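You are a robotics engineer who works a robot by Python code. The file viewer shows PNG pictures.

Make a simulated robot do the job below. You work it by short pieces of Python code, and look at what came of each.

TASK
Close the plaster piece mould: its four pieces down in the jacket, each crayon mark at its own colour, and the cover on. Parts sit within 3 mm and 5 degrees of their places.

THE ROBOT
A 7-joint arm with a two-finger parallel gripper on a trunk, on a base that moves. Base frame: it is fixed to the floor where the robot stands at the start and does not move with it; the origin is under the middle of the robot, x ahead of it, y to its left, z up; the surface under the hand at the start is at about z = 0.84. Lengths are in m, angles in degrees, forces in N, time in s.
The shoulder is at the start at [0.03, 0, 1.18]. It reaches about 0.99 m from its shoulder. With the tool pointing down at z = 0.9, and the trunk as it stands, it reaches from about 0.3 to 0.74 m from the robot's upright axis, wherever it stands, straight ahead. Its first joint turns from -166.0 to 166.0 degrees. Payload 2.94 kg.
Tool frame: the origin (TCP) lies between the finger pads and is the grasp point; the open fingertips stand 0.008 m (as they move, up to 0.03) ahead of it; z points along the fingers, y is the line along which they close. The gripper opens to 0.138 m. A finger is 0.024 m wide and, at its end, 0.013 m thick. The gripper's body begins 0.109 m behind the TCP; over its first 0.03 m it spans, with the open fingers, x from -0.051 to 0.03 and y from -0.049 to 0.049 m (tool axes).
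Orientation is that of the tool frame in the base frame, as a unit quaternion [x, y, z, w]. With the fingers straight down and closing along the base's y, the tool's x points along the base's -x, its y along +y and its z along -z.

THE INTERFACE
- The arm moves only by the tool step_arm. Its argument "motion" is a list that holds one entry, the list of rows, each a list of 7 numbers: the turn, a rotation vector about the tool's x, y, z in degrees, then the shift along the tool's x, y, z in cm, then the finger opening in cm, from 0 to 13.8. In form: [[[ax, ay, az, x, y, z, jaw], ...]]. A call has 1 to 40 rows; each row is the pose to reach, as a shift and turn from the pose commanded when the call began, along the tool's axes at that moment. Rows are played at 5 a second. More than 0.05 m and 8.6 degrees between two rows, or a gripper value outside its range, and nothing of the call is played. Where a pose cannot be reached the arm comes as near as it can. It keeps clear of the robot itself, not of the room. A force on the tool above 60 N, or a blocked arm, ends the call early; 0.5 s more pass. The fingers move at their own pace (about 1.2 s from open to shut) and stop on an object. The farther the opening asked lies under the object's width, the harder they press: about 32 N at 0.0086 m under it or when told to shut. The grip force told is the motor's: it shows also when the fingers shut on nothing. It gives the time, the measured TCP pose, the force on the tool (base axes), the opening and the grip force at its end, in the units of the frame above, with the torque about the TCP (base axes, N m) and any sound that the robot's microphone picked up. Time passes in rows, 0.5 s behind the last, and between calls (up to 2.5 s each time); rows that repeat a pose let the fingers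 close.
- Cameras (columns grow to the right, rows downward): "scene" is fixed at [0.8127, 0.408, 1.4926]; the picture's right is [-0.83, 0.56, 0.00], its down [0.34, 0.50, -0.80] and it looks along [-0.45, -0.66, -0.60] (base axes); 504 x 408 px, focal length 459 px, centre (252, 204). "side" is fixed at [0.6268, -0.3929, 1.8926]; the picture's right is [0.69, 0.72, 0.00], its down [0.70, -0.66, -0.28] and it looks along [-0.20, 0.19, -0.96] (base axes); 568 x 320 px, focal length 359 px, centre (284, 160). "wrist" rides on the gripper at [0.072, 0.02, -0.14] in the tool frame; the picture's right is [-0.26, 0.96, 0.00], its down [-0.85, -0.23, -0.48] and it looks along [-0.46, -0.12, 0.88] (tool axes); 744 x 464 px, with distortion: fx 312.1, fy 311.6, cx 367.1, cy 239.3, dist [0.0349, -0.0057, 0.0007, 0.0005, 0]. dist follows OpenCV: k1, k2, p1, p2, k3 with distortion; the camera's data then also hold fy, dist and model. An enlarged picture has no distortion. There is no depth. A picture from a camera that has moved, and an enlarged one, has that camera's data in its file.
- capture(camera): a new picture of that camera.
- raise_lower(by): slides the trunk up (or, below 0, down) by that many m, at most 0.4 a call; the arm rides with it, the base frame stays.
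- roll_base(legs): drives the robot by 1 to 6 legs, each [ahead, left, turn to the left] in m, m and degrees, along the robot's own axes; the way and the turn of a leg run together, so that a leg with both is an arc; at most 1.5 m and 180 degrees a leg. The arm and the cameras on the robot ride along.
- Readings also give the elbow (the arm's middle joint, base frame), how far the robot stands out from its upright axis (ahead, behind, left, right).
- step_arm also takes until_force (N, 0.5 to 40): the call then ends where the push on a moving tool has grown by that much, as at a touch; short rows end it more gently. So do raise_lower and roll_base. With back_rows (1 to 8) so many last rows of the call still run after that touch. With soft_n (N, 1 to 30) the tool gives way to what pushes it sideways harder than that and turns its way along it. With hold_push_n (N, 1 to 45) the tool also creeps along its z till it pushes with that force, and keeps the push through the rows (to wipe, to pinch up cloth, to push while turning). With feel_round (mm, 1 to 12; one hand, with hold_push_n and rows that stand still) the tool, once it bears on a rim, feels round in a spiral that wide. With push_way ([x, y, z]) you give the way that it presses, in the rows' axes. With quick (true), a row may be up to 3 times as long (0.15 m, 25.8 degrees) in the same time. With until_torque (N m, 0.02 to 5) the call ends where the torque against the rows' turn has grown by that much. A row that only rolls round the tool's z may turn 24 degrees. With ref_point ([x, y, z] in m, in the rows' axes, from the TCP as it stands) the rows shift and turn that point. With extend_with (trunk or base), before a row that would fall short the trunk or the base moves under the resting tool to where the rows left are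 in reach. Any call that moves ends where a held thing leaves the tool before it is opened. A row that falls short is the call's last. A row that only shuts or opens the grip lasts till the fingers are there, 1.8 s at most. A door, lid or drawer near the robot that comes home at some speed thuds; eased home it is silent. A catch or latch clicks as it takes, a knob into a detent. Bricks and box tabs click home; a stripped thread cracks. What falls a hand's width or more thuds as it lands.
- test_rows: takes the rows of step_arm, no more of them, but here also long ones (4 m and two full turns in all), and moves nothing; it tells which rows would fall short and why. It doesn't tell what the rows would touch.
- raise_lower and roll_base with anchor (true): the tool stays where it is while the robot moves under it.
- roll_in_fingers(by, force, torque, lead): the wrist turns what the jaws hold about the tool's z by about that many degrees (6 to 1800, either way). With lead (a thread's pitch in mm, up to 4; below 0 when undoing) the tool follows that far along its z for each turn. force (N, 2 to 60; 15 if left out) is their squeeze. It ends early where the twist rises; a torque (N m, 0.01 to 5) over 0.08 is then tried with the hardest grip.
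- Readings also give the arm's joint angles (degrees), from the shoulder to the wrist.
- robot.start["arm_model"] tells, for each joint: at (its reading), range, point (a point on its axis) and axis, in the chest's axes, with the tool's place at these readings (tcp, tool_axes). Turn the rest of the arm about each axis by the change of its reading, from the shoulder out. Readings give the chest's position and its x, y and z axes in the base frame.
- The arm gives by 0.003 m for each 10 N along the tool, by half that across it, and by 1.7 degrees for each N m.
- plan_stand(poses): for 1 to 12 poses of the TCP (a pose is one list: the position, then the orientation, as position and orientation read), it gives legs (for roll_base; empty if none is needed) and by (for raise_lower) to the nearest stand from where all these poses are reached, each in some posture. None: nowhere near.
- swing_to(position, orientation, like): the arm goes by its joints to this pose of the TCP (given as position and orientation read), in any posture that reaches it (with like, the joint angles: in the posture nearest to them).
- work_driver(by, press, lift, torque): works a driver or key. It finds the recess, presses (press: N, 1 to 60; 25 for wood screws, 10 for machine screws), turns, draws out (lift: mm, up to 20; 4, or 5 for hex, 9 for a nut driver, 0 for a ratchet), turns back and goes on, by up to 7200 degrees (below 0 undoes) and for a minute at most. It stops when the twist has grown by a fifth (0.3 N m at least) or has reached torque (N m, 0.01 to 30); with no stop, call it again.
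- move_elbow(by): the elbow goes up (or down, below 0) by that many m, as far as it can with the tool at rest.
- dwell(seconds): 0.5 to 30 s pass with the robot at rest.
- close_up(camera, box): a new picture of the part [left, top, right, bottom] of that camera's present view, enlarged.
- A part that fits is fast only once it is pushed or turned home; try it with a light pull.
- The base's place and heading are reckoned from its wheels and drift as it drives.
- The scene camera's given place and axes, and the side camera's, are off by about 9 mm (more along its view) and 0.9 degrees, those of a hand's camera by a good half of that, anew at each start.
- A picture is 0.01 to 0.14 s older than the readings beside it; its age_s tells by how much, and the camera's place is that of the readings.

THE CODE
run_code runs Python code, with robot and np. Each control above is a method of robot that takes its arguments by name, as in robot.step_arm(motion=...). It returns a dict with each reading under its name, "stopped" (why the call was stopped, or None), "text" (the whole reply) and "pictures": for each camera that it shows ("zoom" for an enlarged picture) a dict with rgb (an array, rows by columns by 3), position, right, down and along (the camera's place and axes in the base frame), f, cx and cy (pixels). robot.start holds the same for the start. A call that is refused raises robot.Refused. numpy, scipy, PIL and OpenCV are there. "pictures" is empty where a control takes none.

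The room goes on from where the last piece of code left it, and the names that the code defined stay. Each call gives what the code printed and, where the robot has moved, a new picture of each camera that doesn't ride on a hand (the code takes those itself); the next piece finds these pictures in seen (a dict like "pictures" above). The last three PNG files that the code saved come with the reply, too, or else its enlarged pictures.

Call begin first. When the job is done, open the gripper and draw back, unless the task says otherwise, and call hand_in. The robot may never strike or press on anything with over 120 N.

Request:
begin()

```text
The code runs in /workdir/runs/start0.
time: 0.0
position: [0.2415, -0.2578, 1.1224]
orientation: [0.0, 1.0, 0.0, 0.0]
ft_force: [-0.2, -0.4, -0.1]
wrist_torque: [0.01, 0.0, -0.01]
grip_width: 0.1381
gripper_force: 0.0
joint angles: [16.4, -3.8, -32.9, 123.3, -2.4, 59.9, -48.1]
elbow: [0.0285, -0.0214, 1.5395]
trunk travel left (down, up): [-0.4, 0.054]
robot x, y, heading: [0.0025, -0.0017, -0.0]
stands out: [0.293, 0.283, 0.283, 0.351]
chest position: [-0.0004, 0.0008, 1.1801]
chest axes: [[1.0, 0.0, 0.0], [0.0, 1.0, 0.0], [0.0, 0.0, 1.0]]
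at 0 s; pictures: scene, side
```

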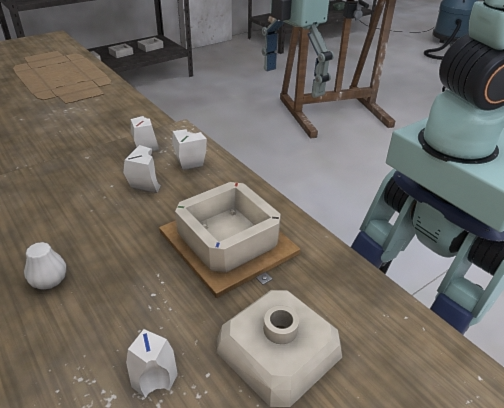

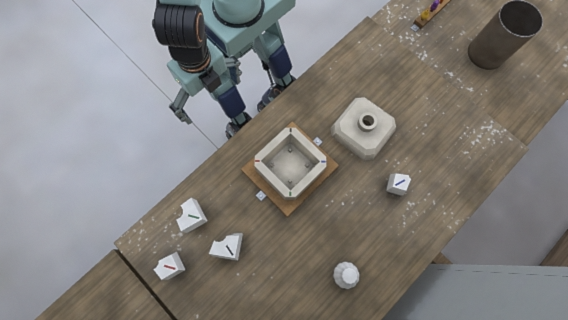

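```python
print(robot.start.keys())
print(robot.start['text'])
print(robot.start['arm_model'])
from PIL import Image
def save(p,name):
    Image.fromarray(np.asarray(p['rgb']).astype(np.uint8)).save(name)
r=robot.close_up(camera='scene',box=[150,160,310,300]); save(r['pictures']['zoom'],'a.png')
print({k:v for k,v in r['pictures']['zoom'].items() if k!='rgb'}, r['pictures']['zoom']['rgb'].shape)
r=robot.close_up(camera='scene',box=[105,100,225,200]); save(r['pictures']['zoom'],'b.png')
r=robot.close_up(camera='side',box=[230,110,350,220]); save(r['pictures']['zoom'],'c.png')
```

```text
dict_keys(['stopped', 'text', 'time', 'position', 'orientation', 'ft_force', 'wrist_torque', 'grip_width', 'gripper_force', 'joint angles', 'elbow', 'trunk travel left (down, up)', 'robot x, y, heading', 'stands out', 'chest position', 'chest axes', 'pictures', 'arm_model'])
time: 0.0
position: [0.2415, -0.2578, 1.1224]
orientation: [0.0, 1.0, 0.0, 0.0]
ft_force: [-0.2, -0.4, -0.1]
wrist_torque: [0.01, 0.0, -0.01]
grip_width: 0.1381
gripper_force: 0.0
joint angles: [16.4, -3.8, -32.9, 123.3, -2.4, 59.9, -48.1]
elbow: [0.0285, -0.0214, 1.5395]
trunk travel left (down, up): [-0.4, 0.054]
robot x, y, heading: [0.0025, -0.0017, -0.0]
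stands out: [0.293, 0.283, 0.283, 0.351]
chest position: [-0.0004, 0.0008, 1.1801]
chest axes: [[1.0, 0.0, 0.0], [0.0, 1.0, 0.0], [0.0, 0.0, 1.0]]
{'at': [16.42, -3.81, -32.89, 123.31, -2.39, 59.92, -48.06], 'range': [[-164.0, 164.0], [-84.0, 118.0], [-147.0, 147.0], [2.0, 147.0], [-164.0, 164.0], [-115.0, 115.0], [-172.0, 172.0]], 'point': [[0.03, 0.0, -0.14], [0.03, 0.0, 0.0], [0.0231, 0.002, 0.1078], [0.0293, -0.0192, 0.3611], [0.1044, -0.1049, 0.3345], [0.2421, -0.2581, 0.2152], [0.2421, -0.2581, 0.1452]], 'axis': [[0.0, 0.0, -1.0], [0.2827, 0.9592, 0.0], [-0.0638, 0.0188, 0.9978], [0.7572, 0.6522, 0.0361], [0.5783, -0.6436, -0.5013], [0.7438, 0.6684, 0.0], [0.0, 0.0001, -1.0]], 'slides': [False, False, False, False, False, False, False], 'tcp': [0.2421, -0.2581, -0.0568], 'tool_axes': [[-1.0, 0.0001, 0.0], [0.0001, 1.0, 0.0001], [0.0, 0.0001, -1.0]]}
{'position': array([0.8127, 0.408 , 1.4926]), 'right': array([-0.8261,  0.5636,  0.    ]), 'down': array([ 0.3401,  0.4984, -0.7974]), 'along': array([-0.4494, -0.6587, -0.6034]), 'f': 1338.8, 'cx': 316.1, 'cy': 128.2, 'age_s': 0.031} (408, 504, 3)
at 0 s; pictures: a.png, b.png, c.png
```

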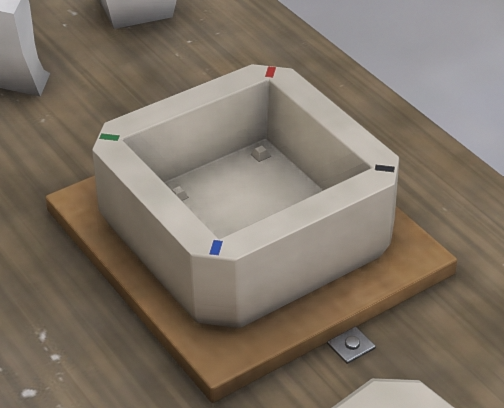

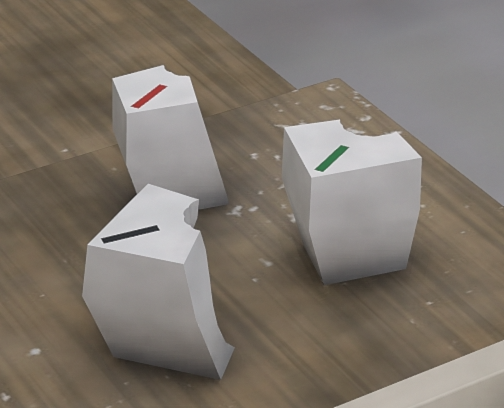

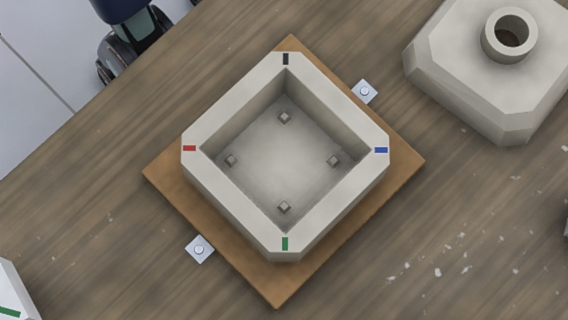

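```python
r=robot.close_up(camera='scene',box=[105,315,205,405]); save(r['pictures']['zoom'],'a.png')
r=robot.close_up(camera='scene',box=[200,280,360,408]); save(r['pictures']['zoom'],'b.png')
r=robot.close_up(camera='side',box=[130,190,270,290]); save(r['pictures']['zoom'],'c.png')
```

```text
at 0 s; pictures: a.png, b.png, c.png
```

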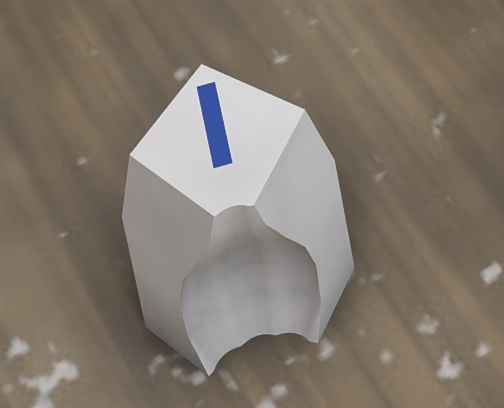

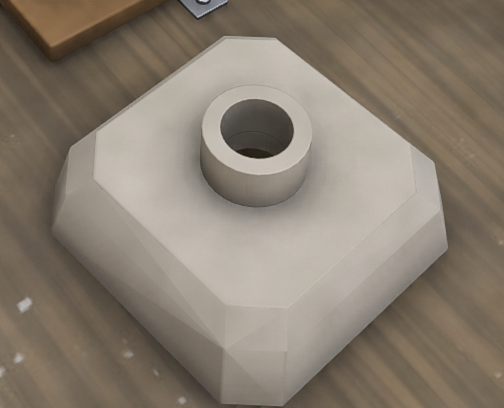

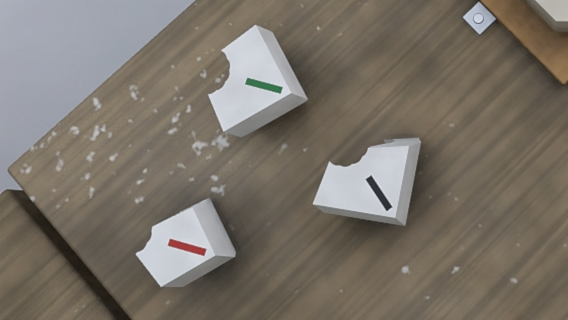

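```python
r=robot.capture(camera='wrist'); save(r['pictures']['wrist'],'a.png'); print({k:v for k,v in r['pictures']['wrist'].items() if k!='rgb'})
r=robot.close_up(camera='side',box=[320,90,440,210]); save(r['pictures']['zoom'],'b.png')
r=robot.close_up(camera='scene',box=[0,220,100,300]); save(r['pictures']['zoom'],'c.png')
for c in ['scene','side']: print({k:v for k,v in robot.start['pictures'][c].items() if k!='rgb'})
```

```text
{'position': array([ 0.1682, -0.2374,  1.262 ]), 'right': array([0.2615, 0.9652, 0.    ]), 'down': array([ 0.8488, -0.2299,  0.4762]), 'along': array([ 0.4596, -0.1245, -0.8793]), 'f': 312.1, 'cx': 367.1, 'cy': 239.3, 'fy': 311.6, 'dist': array([ 0.0349, -0.0057,  0.0007,  0.0005,  0.    ]), 'model': 'radial', 'age_s': 0.041}
{'position': array([0.8127, 0.408 , 1.4926]), 'right': array([-0.8261,  0.5636,  0.    ]), 'down': array([ 0.3401,  0.4984, -0.7974]), 'along': array([-0.4494, -0.6587, -0.6034]), 'f': 459.4, 'cx': 252.0, 'cy': 204.0, 'age_s': 0.031}
{'position': array([ 0.6268, -0.3929,  1.8926]), 'right': array([0.6898, 0.724 , 0.    ]), 'down': array([ 0.6955, -0.6627, -0.2775]), 'along': array([-0.2009,  0.1914, -0.9607]), 'f': 358.6, 'cx': 284.0, 'cy': 160.0, 'age_s': 0.046}
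at 0 s; pictures: a.png, b.png, c.png
```

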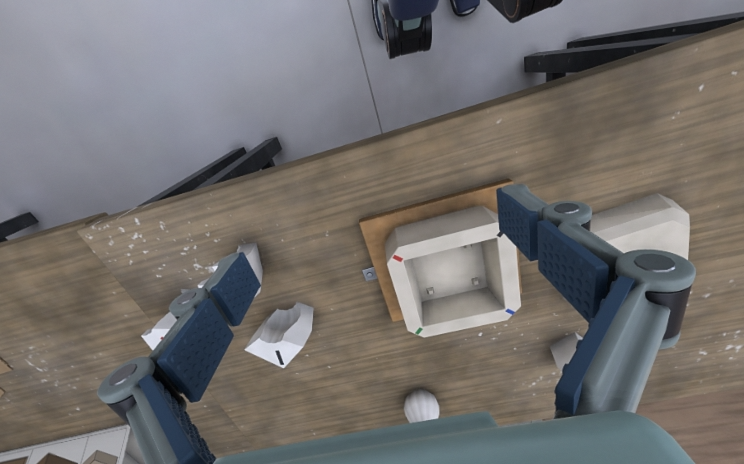

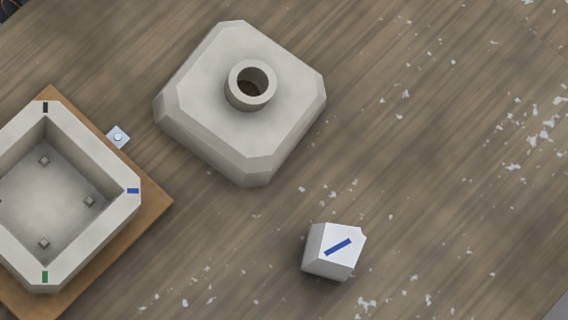

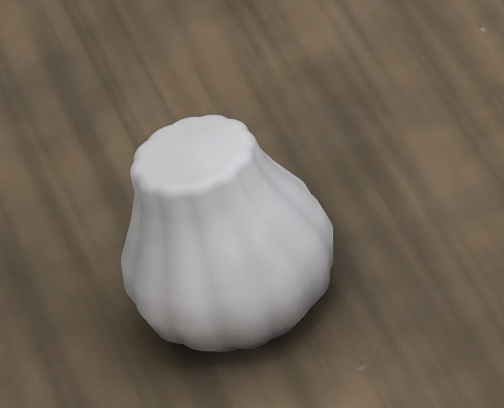

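```python
import cv2, pickle
from scipy.spatial.transform import Rotation as Rot
from scipy.optimize import least_squares
np.set_printoptions(precision=4,suppress=True,linewidth=160)
def ray(p,u,v):
    if 'dist' in p:
        K=np.array([[p['f'],0,p['cx']],[0,p['fy'],p['cy']],[0,0,1]])
        x,y=cv2.undistortPoints(np.array([[[u,v]]],float),K,np.array(p['dist']))[0,0]
    else:
        x,y=(u-p['cx'])/p['f'],(v-p['cy'])/p['f']
    d=x*np.array(p['right'])+y*np.array(p['down'])+np.array(p['along'])
    return np.array(p['position']),d/np.linalg.norm(d)
def onz(p,u,v,z):
    o,d=ray(p,u,v); return o+d*(z-o[2])/d[2]
def tri(rs):
    A=np.zeros((3,3));b=np.zeros(3)
    for o,d in rs:
        M=np.eye(3)-np.outer(d,d);A+=M;b+=M@o
    X=np.linalg.solve(A,b)
    return X,[round(float(np.linalg.norm(np.cross(X-o,d)))*1000,1) for o,d in rs]
S=robot.start['pictures']['scene'];D=robot.start['pictures']['side']
pts={'jred':((236,185),(258,161)),'jblack':((275,218),(290.5,130)),'jblue':((218,244.5),(323.5,161.5)),'jgreen':((181.5,207),(290,194)),
'red':((140.5,123.5),(170.5,267)),'green':((184.5,138.5),(194,217)),'black':((136,157.5),(229.5,250)),'blue':((147,342.5),(401,182.5)),'cover':((281.5,319),(368,121)),'vase':((38.5,250),(348,275))}
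for k,(a,b) in pts.items():
    print(k,*tri([ray(S,*a),ray(D,*b)]))
```

```text
jred [ 0.3889 -0.2607  0.9469] [7.2, 7.2]
jblack [ 0.3832 -0.1321  0.9414] [6.8, 6.8]
jblue [ 0.5122 -0.1295  0.9403] [6.5, 6.5]
jgreen [ 0.5158 -0.2601  0.944 ] [7.9, 7.9]
red [ 0.4477 -0.6057  0.9601] [10.3, 10.3]
green [ 0.3896 -0.4846  0.9549] [8.8, 8.8]
black [ 0.5171 -0.473   0.9512] [10.4, 10.4]
blue [ 0.7004 -0.0149  0.9307] [7.2, 7.2]
cover [0.5117 0.056  0.9233] [4.9, 4.9]
vase [ 0.7733 -0.2962  0.9368] [14.2, 14.2]
at 0 s; pictures: none, as the robot has not moved
```

```python
st={'r':robot.start,'jaw':13.8}
def pose(r=None):
    r=r or st['r']; return np.array(r['position'],float),Rot.from_quat(r['orientation'])
R0=Rot.from_quat([0,1,0,0])
def down(yaw): return Rot.from_euler('z',yaw,degrees=True)*R0
def yaw_of(R): 
    m=(R*R0.inv()).as_matrix(); return np.degrees(np.arctan2(m[1,0],m[0,0]))
def rows_to(p,R,jaw=None,step=0.03,astep=7,hold=0,frm=None):
    p0,Rc=frm or pose()
    jaw=st['jaw'] if jaw is None else jaw
    dp=Rc.inv().apply(np.array(p)-p0); rv=(Rc.inv()*R).as_rotvec(degrees=True)
    n=max(1,int(np.ceil(max(np.linalg.norm(dp)/step,np.linalg.norm(rv)/astep))))
    rows=[[*(rv*i/n),*(dp*100*i/n),jaw] for i in range(1,n+1)]
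    rows+= [rows[-1]]*hold
    return [[float(x) for x in r] for r in rows]
def show(r):
    p,R=pose(r)
    print('t',r['time'],'p',p,'yaw %.1f'%yaw_of(R),'z',R.apply([0,0,1]),'F',r['ft_force'],'T',r['wrist_torque'],'w',r['grip_width'],r['gripper_force'],'stop',r['stopped'],'J',r['joint angles'])
    for l in r['text'].split('\n'):
        if 'sound' in l.lower() or 'short' in l.lower() or 'felt' in l.lower(): print('   ',l)
def go(p,R=None,jaw=None,step=0.03,astep=7,hold=1,quiet=False,**kw):
    if R is None: R=pose()[1]
    if jaw is not None: st['jaw']=jaw
    rows=rows_to(p,R,step=step,astep=astep,hold=hold)
    assert len(rows)<=40,len(rows)
    r=robot.step_arm(motion=[rows],**kw); st['r']=r
    if not quiet or r['stopped']: show(r)
    return r
shots={}
def snap(name,box=None):
    r=robot.capture(camera='wrist') if box is None else robot.close_up(camera='wrist',box=box)
    p=r['pictures']['wrist' if box is None else 'zoom']; p=dict(p); p['tcp']=pose()
    shots[name]=p; save(p,name+'.png'); return p
print(robot.test_rows(motion=[rows_to([0.43,-0.2,1.10],down(0))])['text'])
r=go([0.43,-0.2,1.10],down(0)); print(r['text']); print(r['pictures'].keys())
snap('j0');
```

```text
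every row is in reach
t 2.0 p [ 0.4305 -0.1999  1.1014] yaw 0.0 z [-0.002  0.    -1.   ] F [-0.7, -0.8, 0.2] T [0.02, -0.06, -0.01] w 0.1381 0.1 stop None J [7.3, 16.4, -22.7, 104.6, 7.1, 60.4, -32.7]
time: 2.0
position: [0.4305, -0.1999, 1.1014]
orientation: [0.0, 1.0, 0.0, -0.001]
ft_force: [-0.7, -0.8, 0.2]
wrist_torque: [0.02, -0.06, -0.01]
grip_width: 0.1381
gripper_force: 0.1
joint angles: [7.3, 16.4, -22.7, 104.6, 7.1, 60.4, -32.7]
elbow: [0.1609, -0.0294, 1.5154]
joints allow a turn about the tool's z of: [250.0, -150.0]
trunk travel left (down, up): [-0.4, 0.054]
robot x, y, heading: [0.0025, -0.0017, -0.0]
stands out: [0.482, 0.283, 0.283, 0.293]
chest position: [-0.0006, 0.0008, 1.1801]
chest axes: [[1.0, 0.0, 0.0002], [0.0, 1.0, 0.0], [-0.0002, 0.0, 1.0]]
dict_keys([])
at 2 s; pictures: scene, side, j0.png
```

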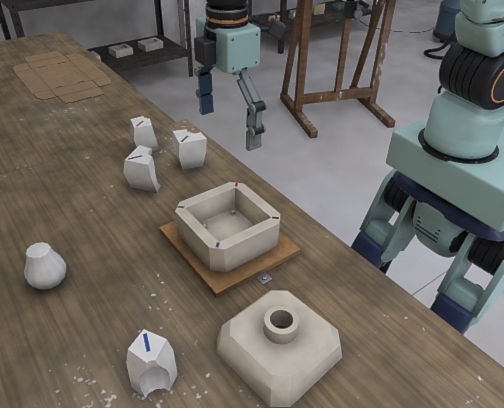

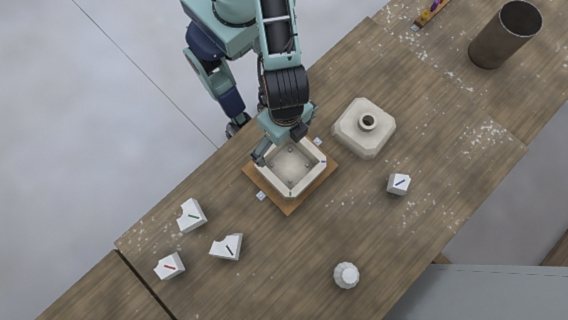

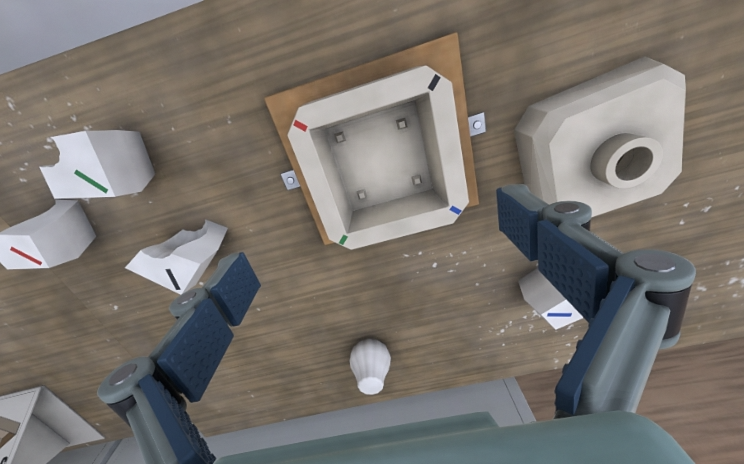

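```python
def proj(p,X):
    X=np.atleast_2d(X)-np.array(p['position'])
    x=X@np.array(p['right']);y=X@np.array(p['down']);z=X@np.array(p['along'])
    x=x/z;y=y/z
    if 'dist' in p:
        k1,k2,p1,p2,k3=p['dist'];r2=x*x+y*y;s=1+k1*r2+k2*r2*r2
        x,y=x*s+2*p1*x*y+p2*(r2+2*x*x),y*s+p1*(r2+2*y*y)+2*p2*x*y
        return np.c_[x*p['f']+p['cx'],y*p['fy']+p['cy']]
    return np.c_[x*p['f']+p['cx'],y*p['f']+p['cy']]
def zoom_at(name,X,half,full=None):
    full=full or snap('_full')
    u,v=proj(full,X)[0]
    d=(np.array(X)-full['position'])@full['along']
    h=max(half/d*312,39); w=h*744/464
    u=np.clip(u,w,744-w); v=np.clip(v,h,464-h)
    return snap(name,[int(u-w),int(v-h),int(u+w),int(v+h)])
J=np.array([0.45,-0.196,0.92])
def view(X,yaw,z=1.08,back=0.01):
    R=down(yaw)
    off=Rot.from_euler('z',yaw,degrees=True).apply([-back,0,0])
    return go([X[0]+off[0],X[1]+off[1],z],R,quiet=True)
for i,y in enumerate([0,60,120,-60,-120,-180]):
    if y==-60: view(J,0)
    view(J,y)
    f=snap(f'jf{i}'); p=zoom_at(f'jz{i}',J,0.115,f)
    show(st['r'])
print({k:v for k,v in p.items() if k!='rgb'})
for i in (0,2,5): save(shots[f'jz{i}'],f'o{i}.png')
```

```text
t 2.7 p [ 0.4402 -0.1957  1.078 ] yaw 0.0 z [ 0.  0. -1.] F [-0.1, -0.1, 0.3] T [-0.02, -0.01, -0.01] w 0.1381 0.1 stop None J [7.3, 18.9, -22.0, 105.1, 8.2, 57.6, -32.6]
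t 5.2 p [ 0.4448 -0.2048  1.0812] yaw 60.0 z [-0.001   0.0017 -1.    ] F [-0.7, -0.5, 0.0] T [0.01, 0.01, -0.01] w 0.1381 0.0 stop None J [17.1, 19.0, -11.1, 103.3, 4.2, 58.1, -89.8]
t 7.4 p [ 0.4551 -0.2062  1.0803] yaw 120.0 z [ 0.0015 -0.0055 -1.    ] F [-0.2, -0.1, 0.4] T [-0.04, -0.01, -0.04] w 0.1381 0.0 stop None J [25.6, 20.0, 0.0, 101.6, -0.2, 58.2, -145.5]
t 13.5 p [ 0.4459 -0.1887  1.0808] yaw -60.3 z [-0.0035  0.002  -1.    ] F [-0.9, -0.2, -0.7] T [0.0, 0.02, -0.01] w 0.1381 0.1 stop None J [-2.0, 20.6, -31.9, 104.5, 12.5, 58.7, 25.4]
t 15.7 p [ 0.455  -0.185   1.0793] yaw -119.8 z [-0.0025 -0.0037 -1.    ] F [-0.3, 1.1, 0.0] T [0.01, 0.0, 0.0] w 0.1381 0.0 stop None J [-12.3, 24.6, -45.0, 103.3, 19.5, 60.3, 79.9]
t 18.0 p [ 0.4585 -0.1974  1.0807] yaw -180.0 z [-0.004  0.002 -1.   ] F [-0.4, -0.3, -0.9] T [0.02, -0.01, 0.01] w 0.1381 0.0 stop None J [-18.5, 31.0, -57.3, 101.1, 28.8, 64.2, 131.8]
{'position': array([ 0.5325, -0.2152,  1.2189]), 'right': array([-0.264 , -0.9645, -0.0024]), 'down': array([-0.8477,  0.2308,  0.4776]), 'along': array([-0.4601,  0.1282, -0.8786]), 'f': 612.5, 'cx': 364.8, 'cy': 368.0, 'age_s': 0.054, 'tcp': (array([ 0.4585, -0.1974,  1.0807]), Rotation.from_matrix(array([[ 1.   , -0.   , -0.004],
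                            [ 0.   , -1.   ,  0.002],
                            [-0.004, -0.002, -1.   ]])))}
at 18 s; pictures: scene, side, o0.png, o2.png, o5.png
```

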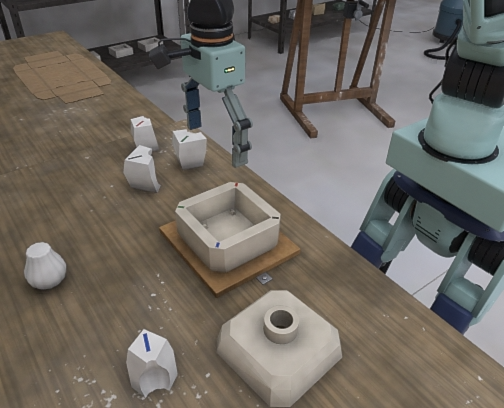

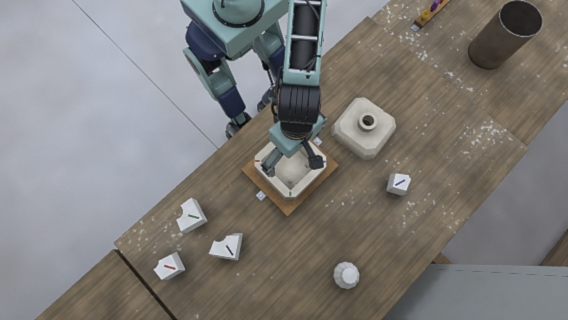

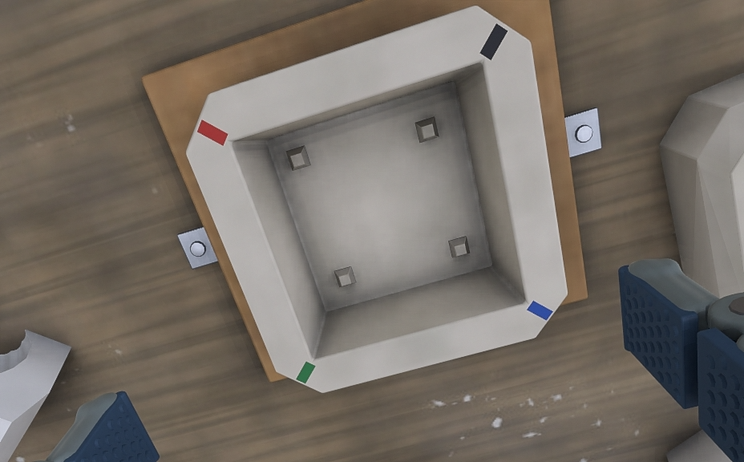

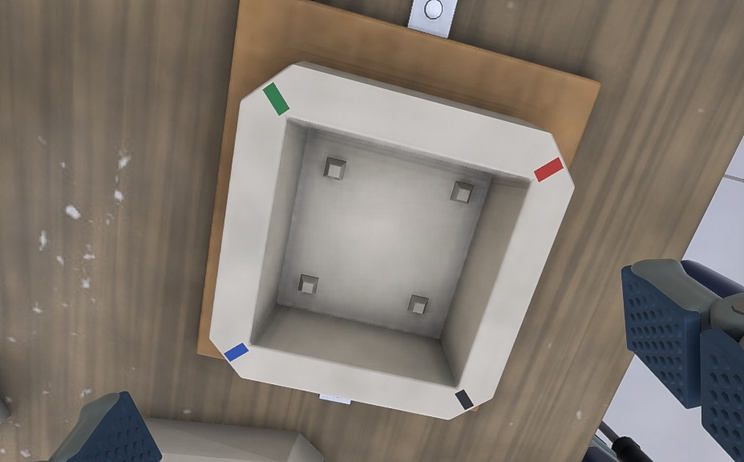

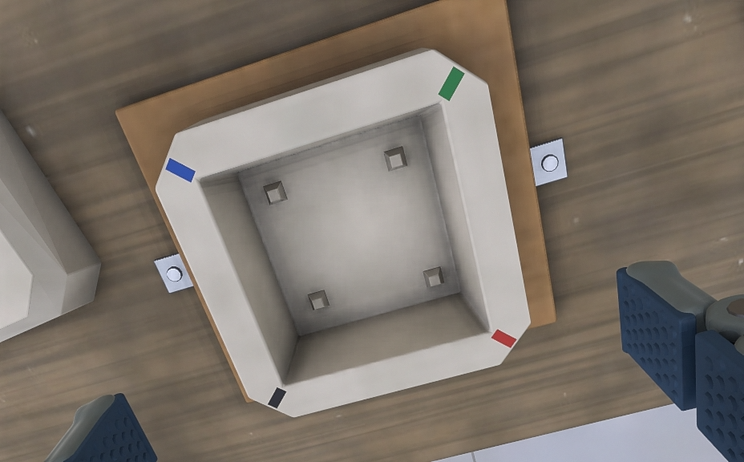

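```python
P0={'red':np.array([0.448,-0.606,0.90]),'green':np.array([0.39,-0.485,0.90]),'black':np.array([0.517,-0.473,0.90]),'blue':np.array([0.70,-0.015,0.90])}
def survey(tag,xy,yaw,z,names,half=0.075):
    r=go([xy[0],xy[1],z],down(yaw),quiet=True,hold=2); show(r)
    f=snap(f'{tag}_f')
    for n in names: zoom_at(f'{tag}_{n}',P0[n],half,f)
three=['red','green','black']
survey('p0',(0.42,-0.52),-180,1.08,three)
survey('p1',(0.44,-0.53),-100,1.08,three)
survey('p2',(0.44,-0.51),-20,1.08,three)
survey('p3',(0.43,-0.52),70,1.08,three)
def montage(names,out,cols=2,scale=1):
    ims=[np.asarray(shots[n]['rgb']).astype(np.uint8) for n in names]
    while len(ims)%cols: ims.append(ims[0]*0)
    im=np.vstack([np.hstack(ims[i:i+cols]) for i in range(0,len(ims),cols)])
    if scale!=1: im=cv2.resize(im,None,fx=scale,fy=scale,interpolation=cv2.INTER_AREA)
    Image.fromarray(im).save(out)
for n in three: montage([f'p{i}_{n}' for i in range(4)],f'm_{n}.png')
```

```text
t 20.8 p [ 0.423  -0.5188  1.08  ] yaw -179.9 z [ 0.002  0.    -1.   ] F [0.4, -0.1, -0.1] T [-0.01, 0.0, 0.02] w 0.1381 0.1 stop None J [34.8, 57.0, -46.4, 49.9, 37.7, 84.9, 111.3]
t 23.6 p [ 0.4392 -0.5304  1.0786] yaw -100.1 z [ 0.0031  0.0026 -1.    ] F [-0.1, -1.0, 0.8] T [-0.03, 0.04, 0.02] w 0.1381 0.0 stop None J [41.1, 59.2, -34.5, 39.6, 29.2, 86.8, 37.7]
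t 26.5 p [ 0.4401 -0.51    1.0805] yaw -19.7 z [ 0.  0. -1.] F [-0.8, 0.3, -0.4] T [-0.01, -0.02, 0.01] w 0.1381 0.0 stop None J [41.5, 53.2, -24.0, 48.2, 19.1, 81.5, -39.5]
t 29.6 p [ 0.4293 -0.5209  1.081 ] yaw 70.2 z [-0.0005 -0.0028 -1.    ] F [-0.3, 0.6, -0.6] T [0.0, -0.02, -0.01] w 0.1381 0.1 stop None J [49.7, 52.0, -6.9, 47.7, 5.5, 80.5, -125.0]
at 30 s; pictures: scene, side, m_red.png, m_green.png, m_black.png
```

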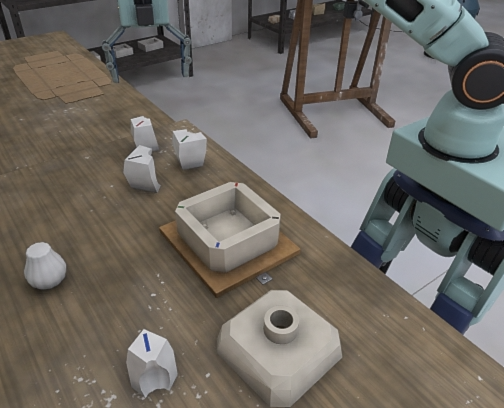

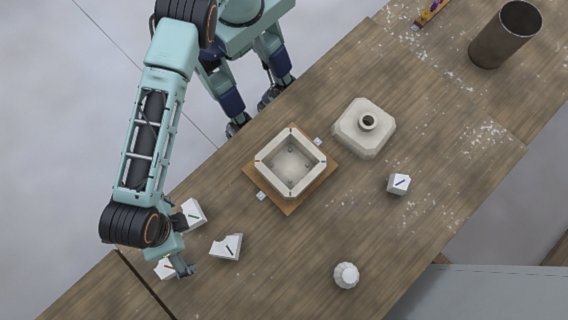

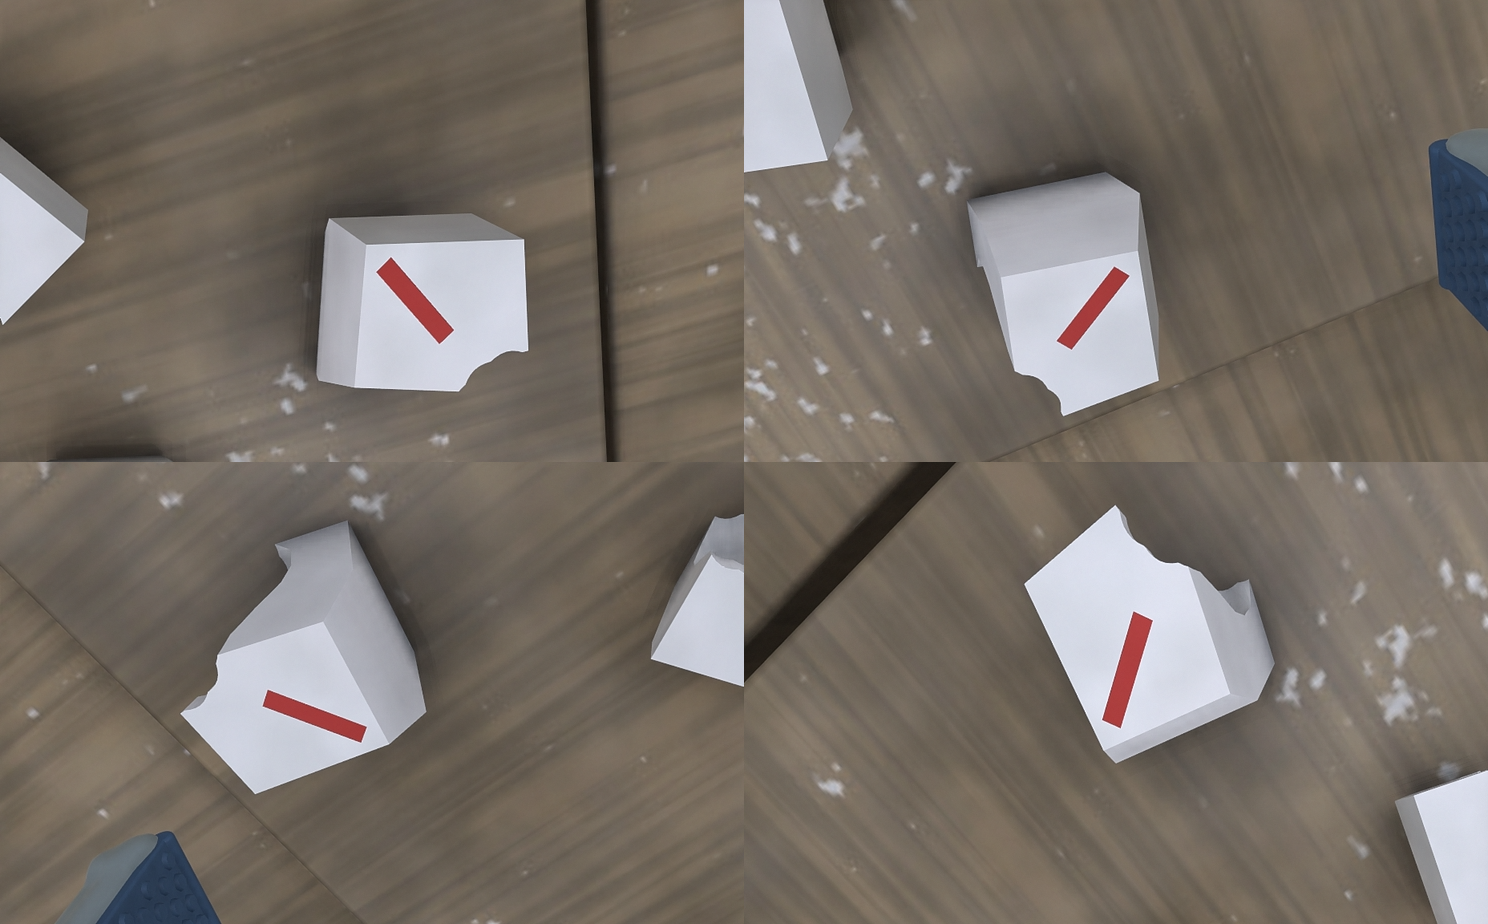

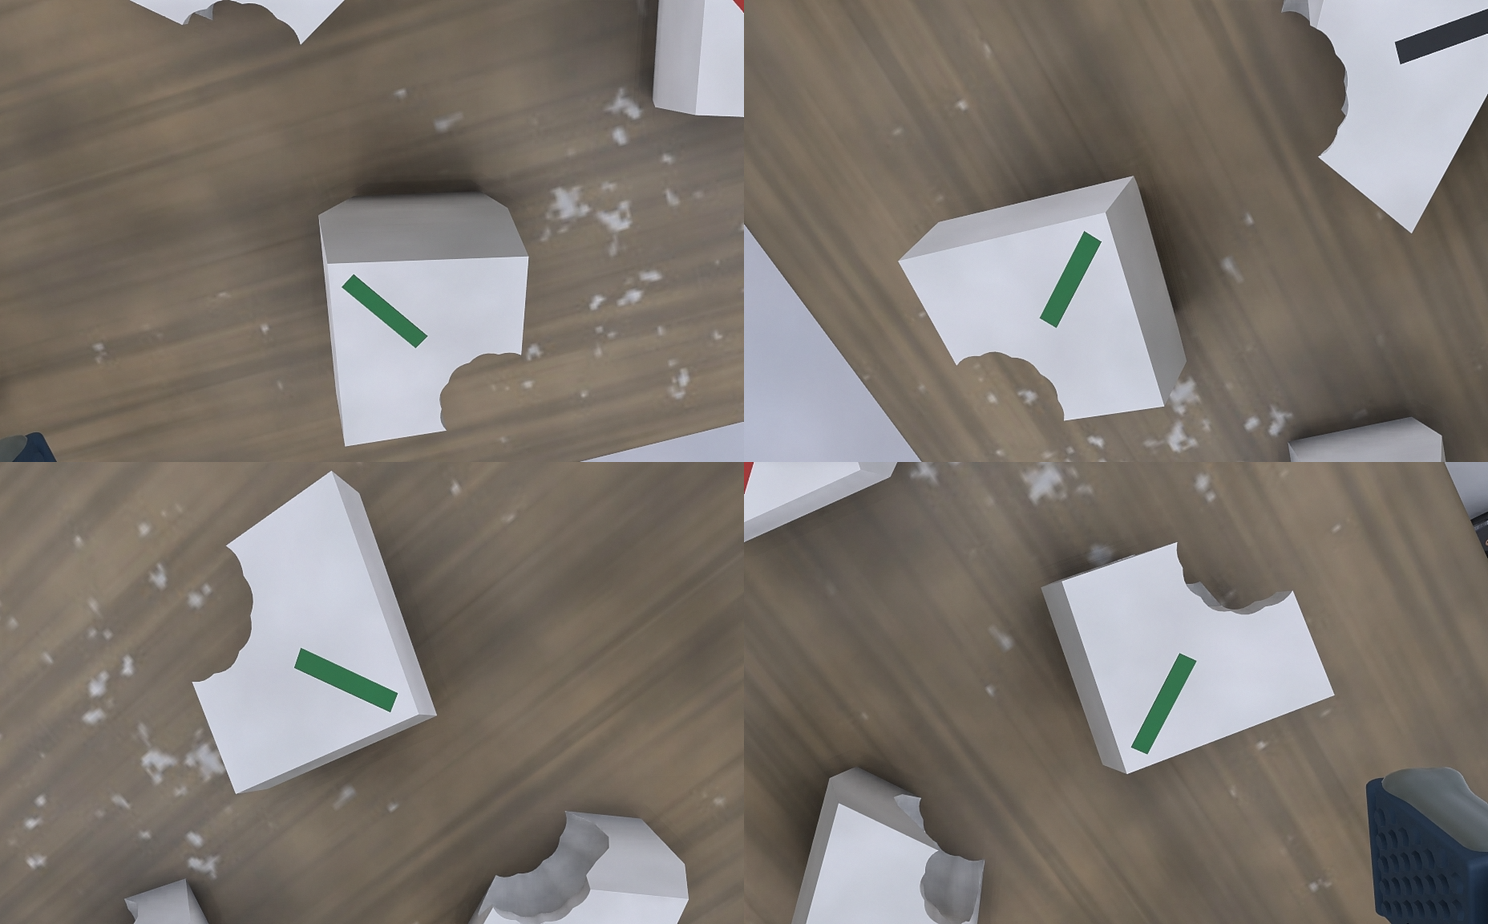

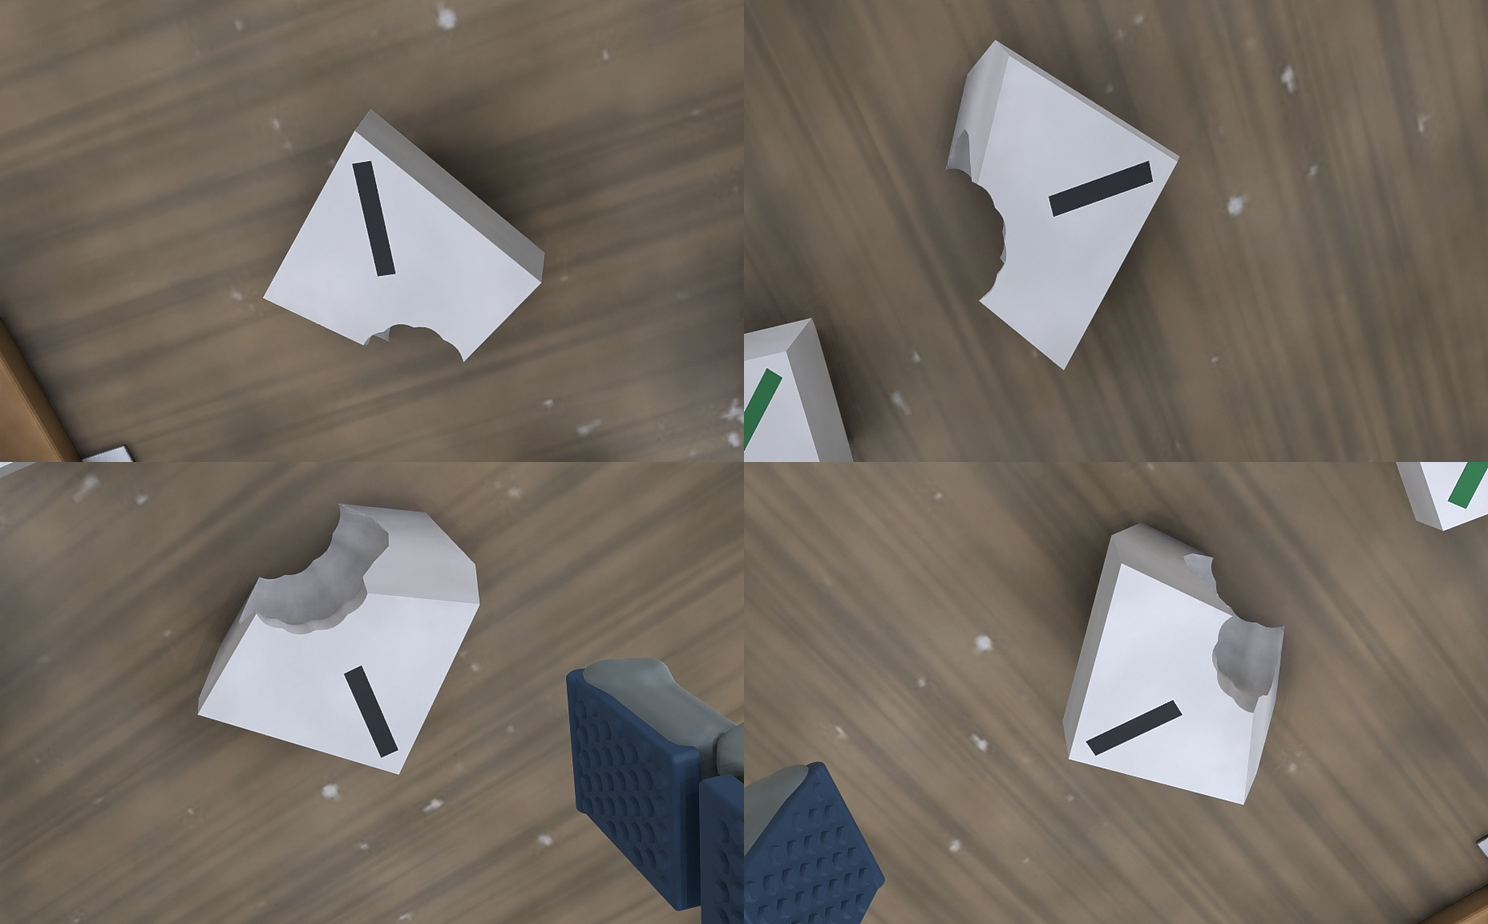

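```python
P0['cover']=np.array([0.512,0.056,0.89])
go([0.52,-0.25,1.09],down(70),quiet=True)
survey('q0',(0.66,-0.03),70,1.07,['blue'])
survey('q1',(0.66,-0.02),-10,1.07,['blue'])
survey('q2',(0.66,0.0),-100,1.07,['blue'])
survey('q3',(0.65,0.0),-180,1.07,['blue'])
zoom_at('q3_cover',P0['cover'],0.12)
survey('c0',(0.52,0.056),-180,1.07,['cover'],0.12)
survey('c1',(0.51,0.06),-90,1.07,['cover'],0.12)
survey('c2',(0.50,0.056),0,1.07,['cover'],0.12)
survey('c3',(0.51,0.05),90,1.07,['cover'],0.12)
montage([f'q{i}_blue' for i in range(4)],'m_blue.png');montage([f'c{i}_cover' for i in range(4)],'m_cover.png')
```

```text
t 34.5 p [ 0.66   -0.0318  1.0695] yaw 69.5 z [ 0.0023 -0.0033 -1.    ] F [0.0, 0.3, -0.3] T [0.02, 0.02, 0.02] w 0.1381 0.1 stop None J [1.0, 46.6, -3.5, 58.9, 2.4, 74.6, -73.4]
t 37.3 p [ 0.6608 -0.018   1.0691] yaw -10.1 z [-0.0016  0.0042 -1.    ] F [0.3, 0.4, -0.4] T [-0.01, -0.02, 0.0] w 0.1381 0.1 stop None J [-6.9, 47.6, -17.7, 58.7, 13.6, 75.6, 1.4]
t 40.4 p [0.6605 0.0009 1.0706] yaw -100.1 z [-0.0002 -0.0028 -1.    ] F [0.7, -0.3, -0.3] T [0.0, 0.03, 0.0] w 0.1381 0.0 stop None J [-17.1, 50.4, -35.7, 59.2, 27.4, 77.8, 86.2]
t 43.3 p [ 0.6495 -0.001   1.0702] yaw -179.9 z [-0.002  0.006 -1.   ] F [-0.1, 0.9, -0.1] T [-0.03, 0.01, 0.0] w 0.1381 0.0 stop None J [-24.2, 53.0, -50.8, 63.4, 39.4, 79.6, 159.3]
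t 45.0 p [0.5189 0.0554 1.0689] yaw -179.9 z [ 0.002 -0.002 -1.   ] F [-1.1, 0.4, -0.2] T [0.02, 0.03, 0.05] w 0.1381 0.1 stop None J [-47.6, 35.4, -57.1, 98.1, 32.6, 64.8, 160.6]
t 48.0 p [0.512  0.0609 1.0703] yaw -90.0 z [ 0.0042 -0.0014 -1.    ] F [0.0, 0.8, -0.1] T [0.0, 0.0, 0.0] w 0.1381 0.0 stop None J [-36.5, 26.9, -38.0, 99.6, 18.6, 59.8, 82.0]
t 51.1 p [0.4985 0.0546 1.0697] yaw 0.2 z [-0.006  0.002 -1.   ] F [0.2, -0.1, -0.2] T [0.03, -0.01, -0.03] w 0.1381 0.1 stop None J [-21.6, 22.1, -18.6, 101.8, 8.2, 57.8, -0.3]
t 54.2 p [0.511  0.0504 1.0705] yaw 90.2 z [-0.0028 -0.     -1.    ] F [-0.5, -0.5, -0.5] T [0.0, -0.03, -0.03] w 0.1381 0.1 stop None J [-8.2, 22.5, -2.7, 99.6, 1.2, 58.1, -85.2]
at 54 s; pictures: scene, side, c3_cover.png, m_blue.png, m_cover.png
```

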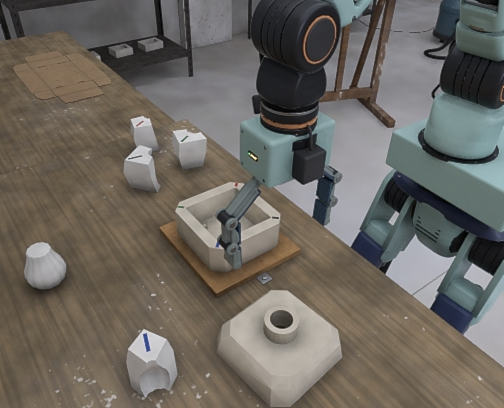

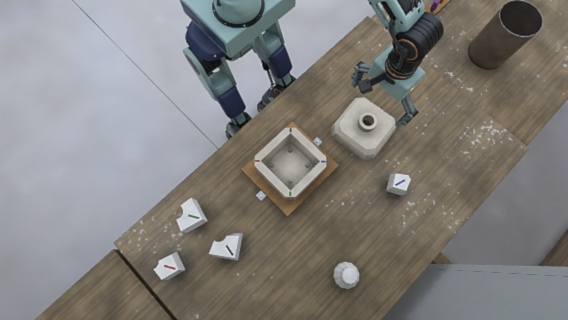

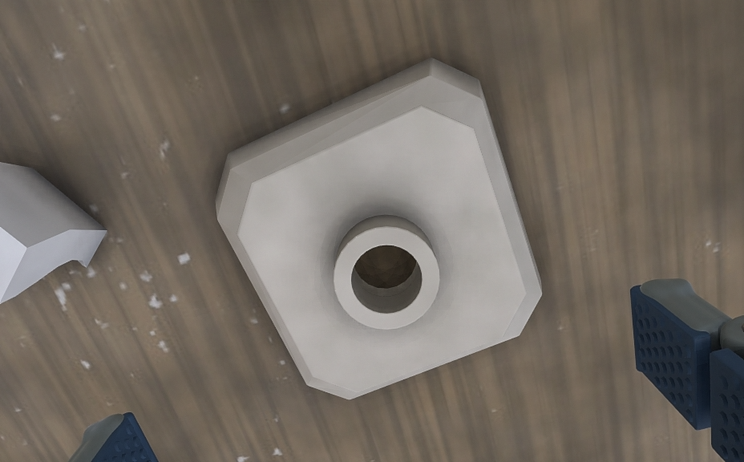

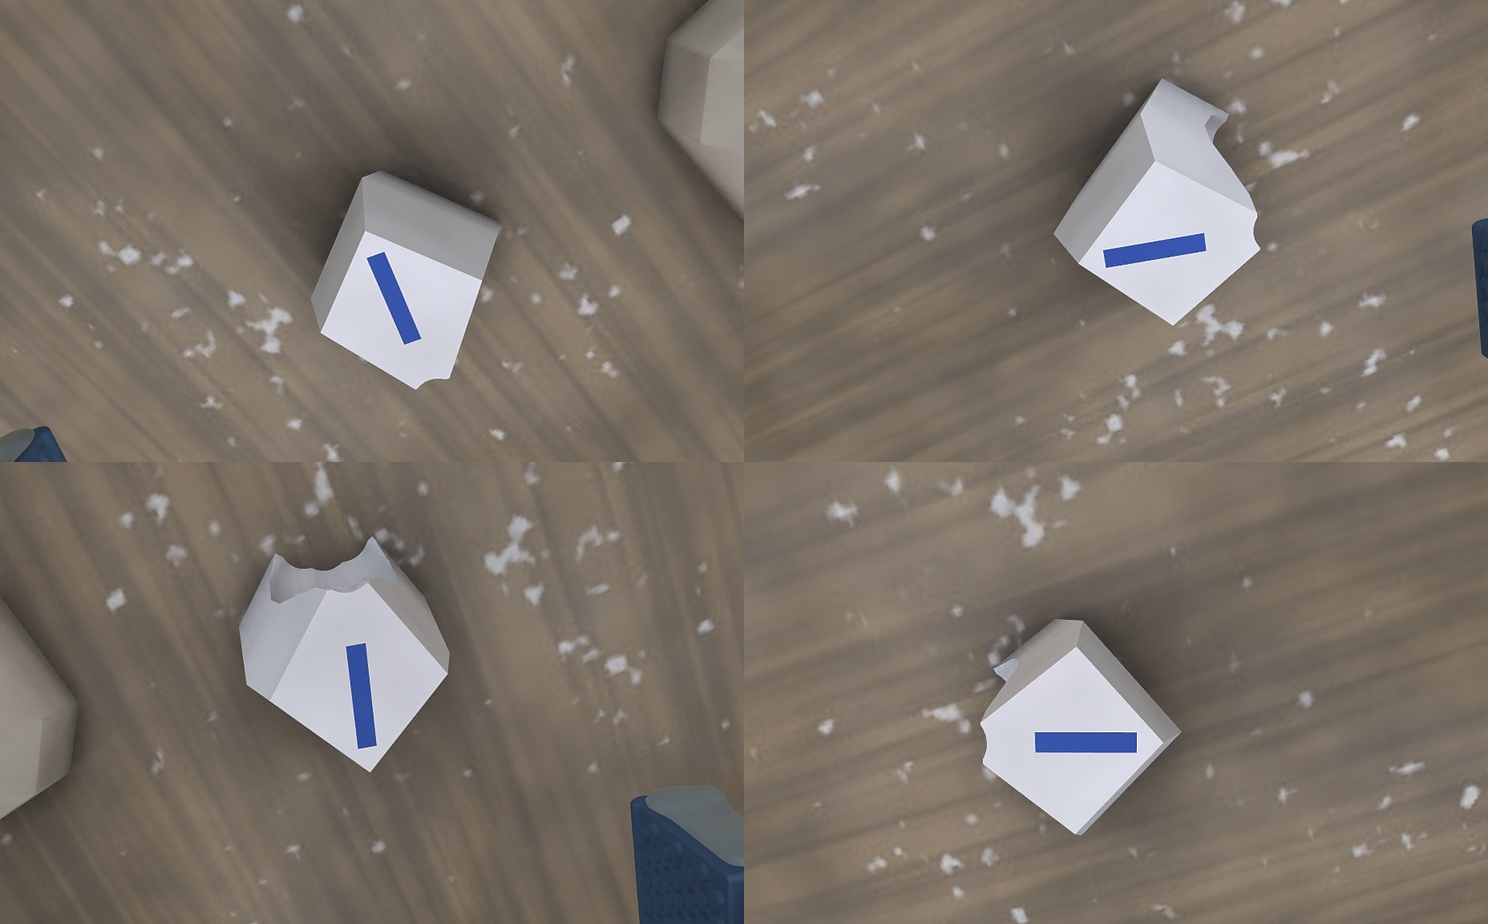

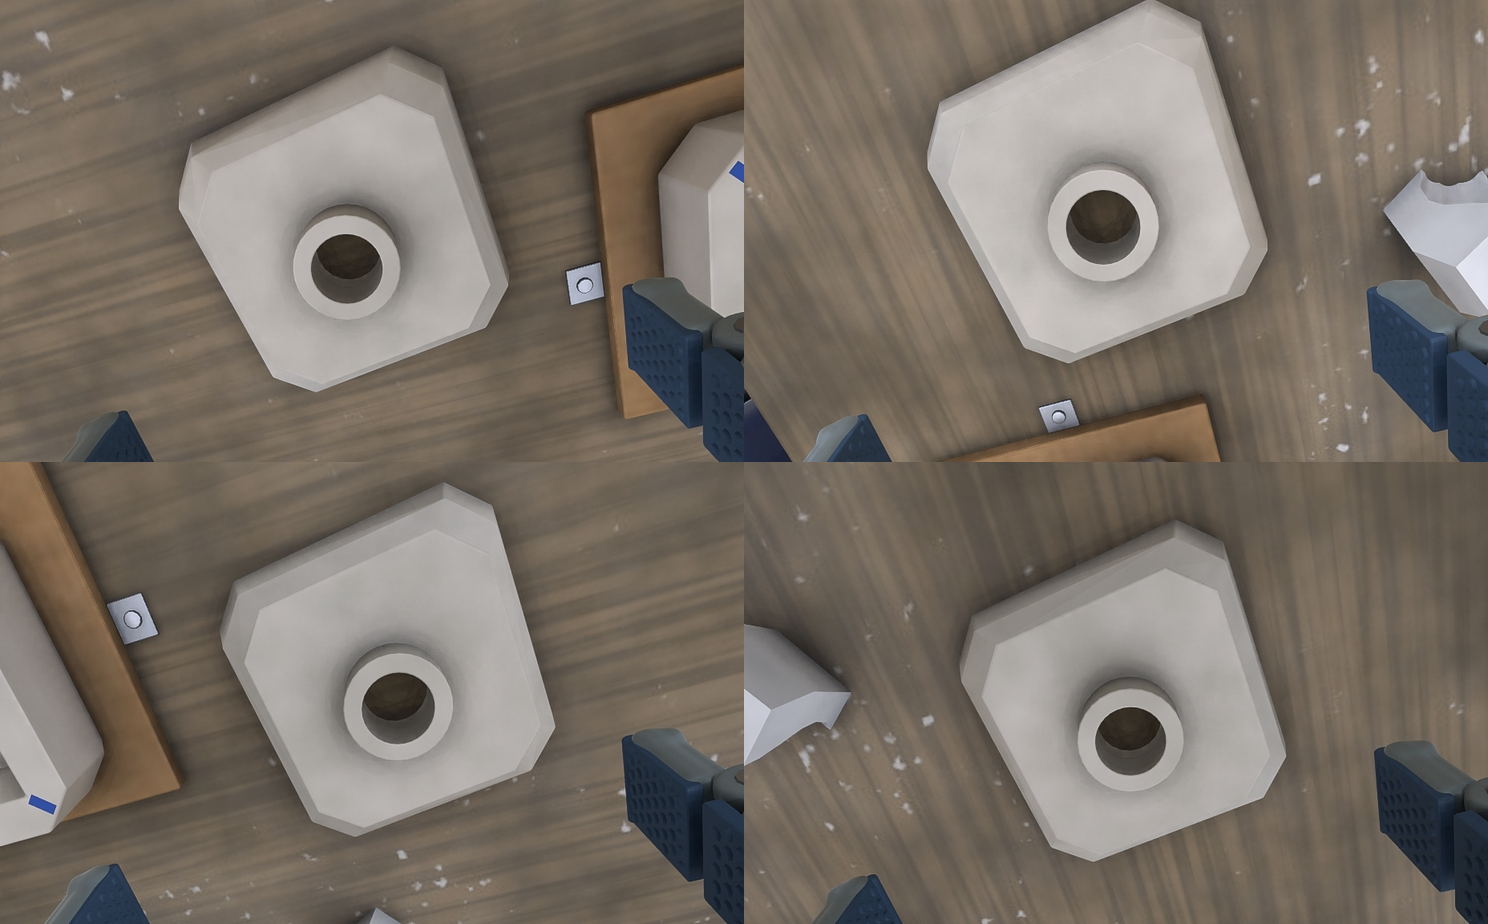

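```python
def markmask(rgb,c):
    a=np.asarray(rgb).astype(float);R,G,B=a[...,0],a[...,1],a[...,2]
    if c=='red': return (R>G*1.45)&(R>B*1.45)&(abs(G-B)<18)&(R>90)
    if c=='green': return (G>R*1.25)&(G>B*1.12)
    if c=='blue': return (B>R*1.6)&(B>G*1.4)&(B>120)
    if c=='black': return (a.max(2)<125)&(B>=R+2)&(B<R+24)
def findmark(p,c,X,maxd=0.022,quad=False):
    m=markmask(p['rgb'],c).astype(np.uint8)
    n,lab,stt,cen=cv2.connectedComponentsWithStats(m)
    uv=proj(p,X)[0]; d=(np.array(X)-p['position'])@p['along']; s=p['f']/d
    best=None
    H,W=m.shape
    for i in range(1,n):
        ar=stt[i,4]/s/s*1e6
        if not 25<ar<260: continue
        x,y,w,h=stt[i,:4]
        if x<1 or y<1 or x+w>=W or y+h>=H: continue
        e=np.linalg.norm(cen[i]-uv)/s
        if e>maxd: continue
        mm=(lab==i).astype(np.uint8); ring=cv2.dilate(mm,np.ones((7,7),np.uint8))-cv2.dilate(mm,np.ones((5,5),np.uint8))
        if np.percentile(np.asarray(p['rgb'])[ring>0].min(1),20)<120: continue
        if best is None or e<best[0]: best=(e,i)
    if best is None: return None
    i=best[1]
    if quad: return lab==i
    return cen[i]+0.5*PIX
PIX=0
M0={'jred':[0.389,-0.261,0.925],'jblack':[0.383,-0.132,0.925],'jblue':[0.512,-0.13,0.925],'jgreen':[0.516,-0.26,0.925],
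'red':[0.448,-0.606,0.94],'green':[0.39,-0.485,0.94],'black':[0.517,-0.473,0.94],'blue':[0.70,-0.015,0.935]}
def collect(M,maxd):
    obs=[]
    for nme,p in shots.items():
        if nme.startswith('_') : continue
        for k,X in M.items():
            if (np.array(X)-p['position'])@p['along']<0.1: continue
            uv=findmark(p,k.lstrip('j'),X,maxd)
            if uv is not None: obs.append((nme,k,uv))
    return obs
obs=collect(M0,0.03)
for k in M0:
    o=[x for x in obs if x[1]==k and 'dist' not in shots[x[0]]]
    X,e=tri([ray(shots[n],*uv) for n,_,uv in o]); print(k,X,e); M0[k]=X
```

```text
jred [ 0.3849 -0.248   0.9434] [1.7, 0.4, 0.2, 1.1, 2.2]
jblack [ 0.3823 -0.1272  0.943 ] [1.9, 0.7, 0.1, 0.7, 0.8, 2.0]
jblue [ 0.5062 -0.1209  0.9321] [4.6, 1.3, 3.2, 4.3, 5.2, 3.4, 10.3]
jgreen [ 0.5054 -0.2454  0.9433] [2.0, 0.1, 0.4, 0.7, 1.1, 2.0]
red [ 0.4339 -0.6048  0.9431] [1.1, 1.3, 0.3, 0.5]
green [ 0.381  -0.4879  0.9425] [1.2, 1.1, 0.5, 0.3]
black [ 0.502  -0.4766  0.9426] [1.2, 1.3, 0.6, 0.3]
blue [ 0.6947 -0.0042  0.9411] [2.5, 0.3, 1.3, 2.4]
at 54 s; pictures: none, as the robot has not moved
```

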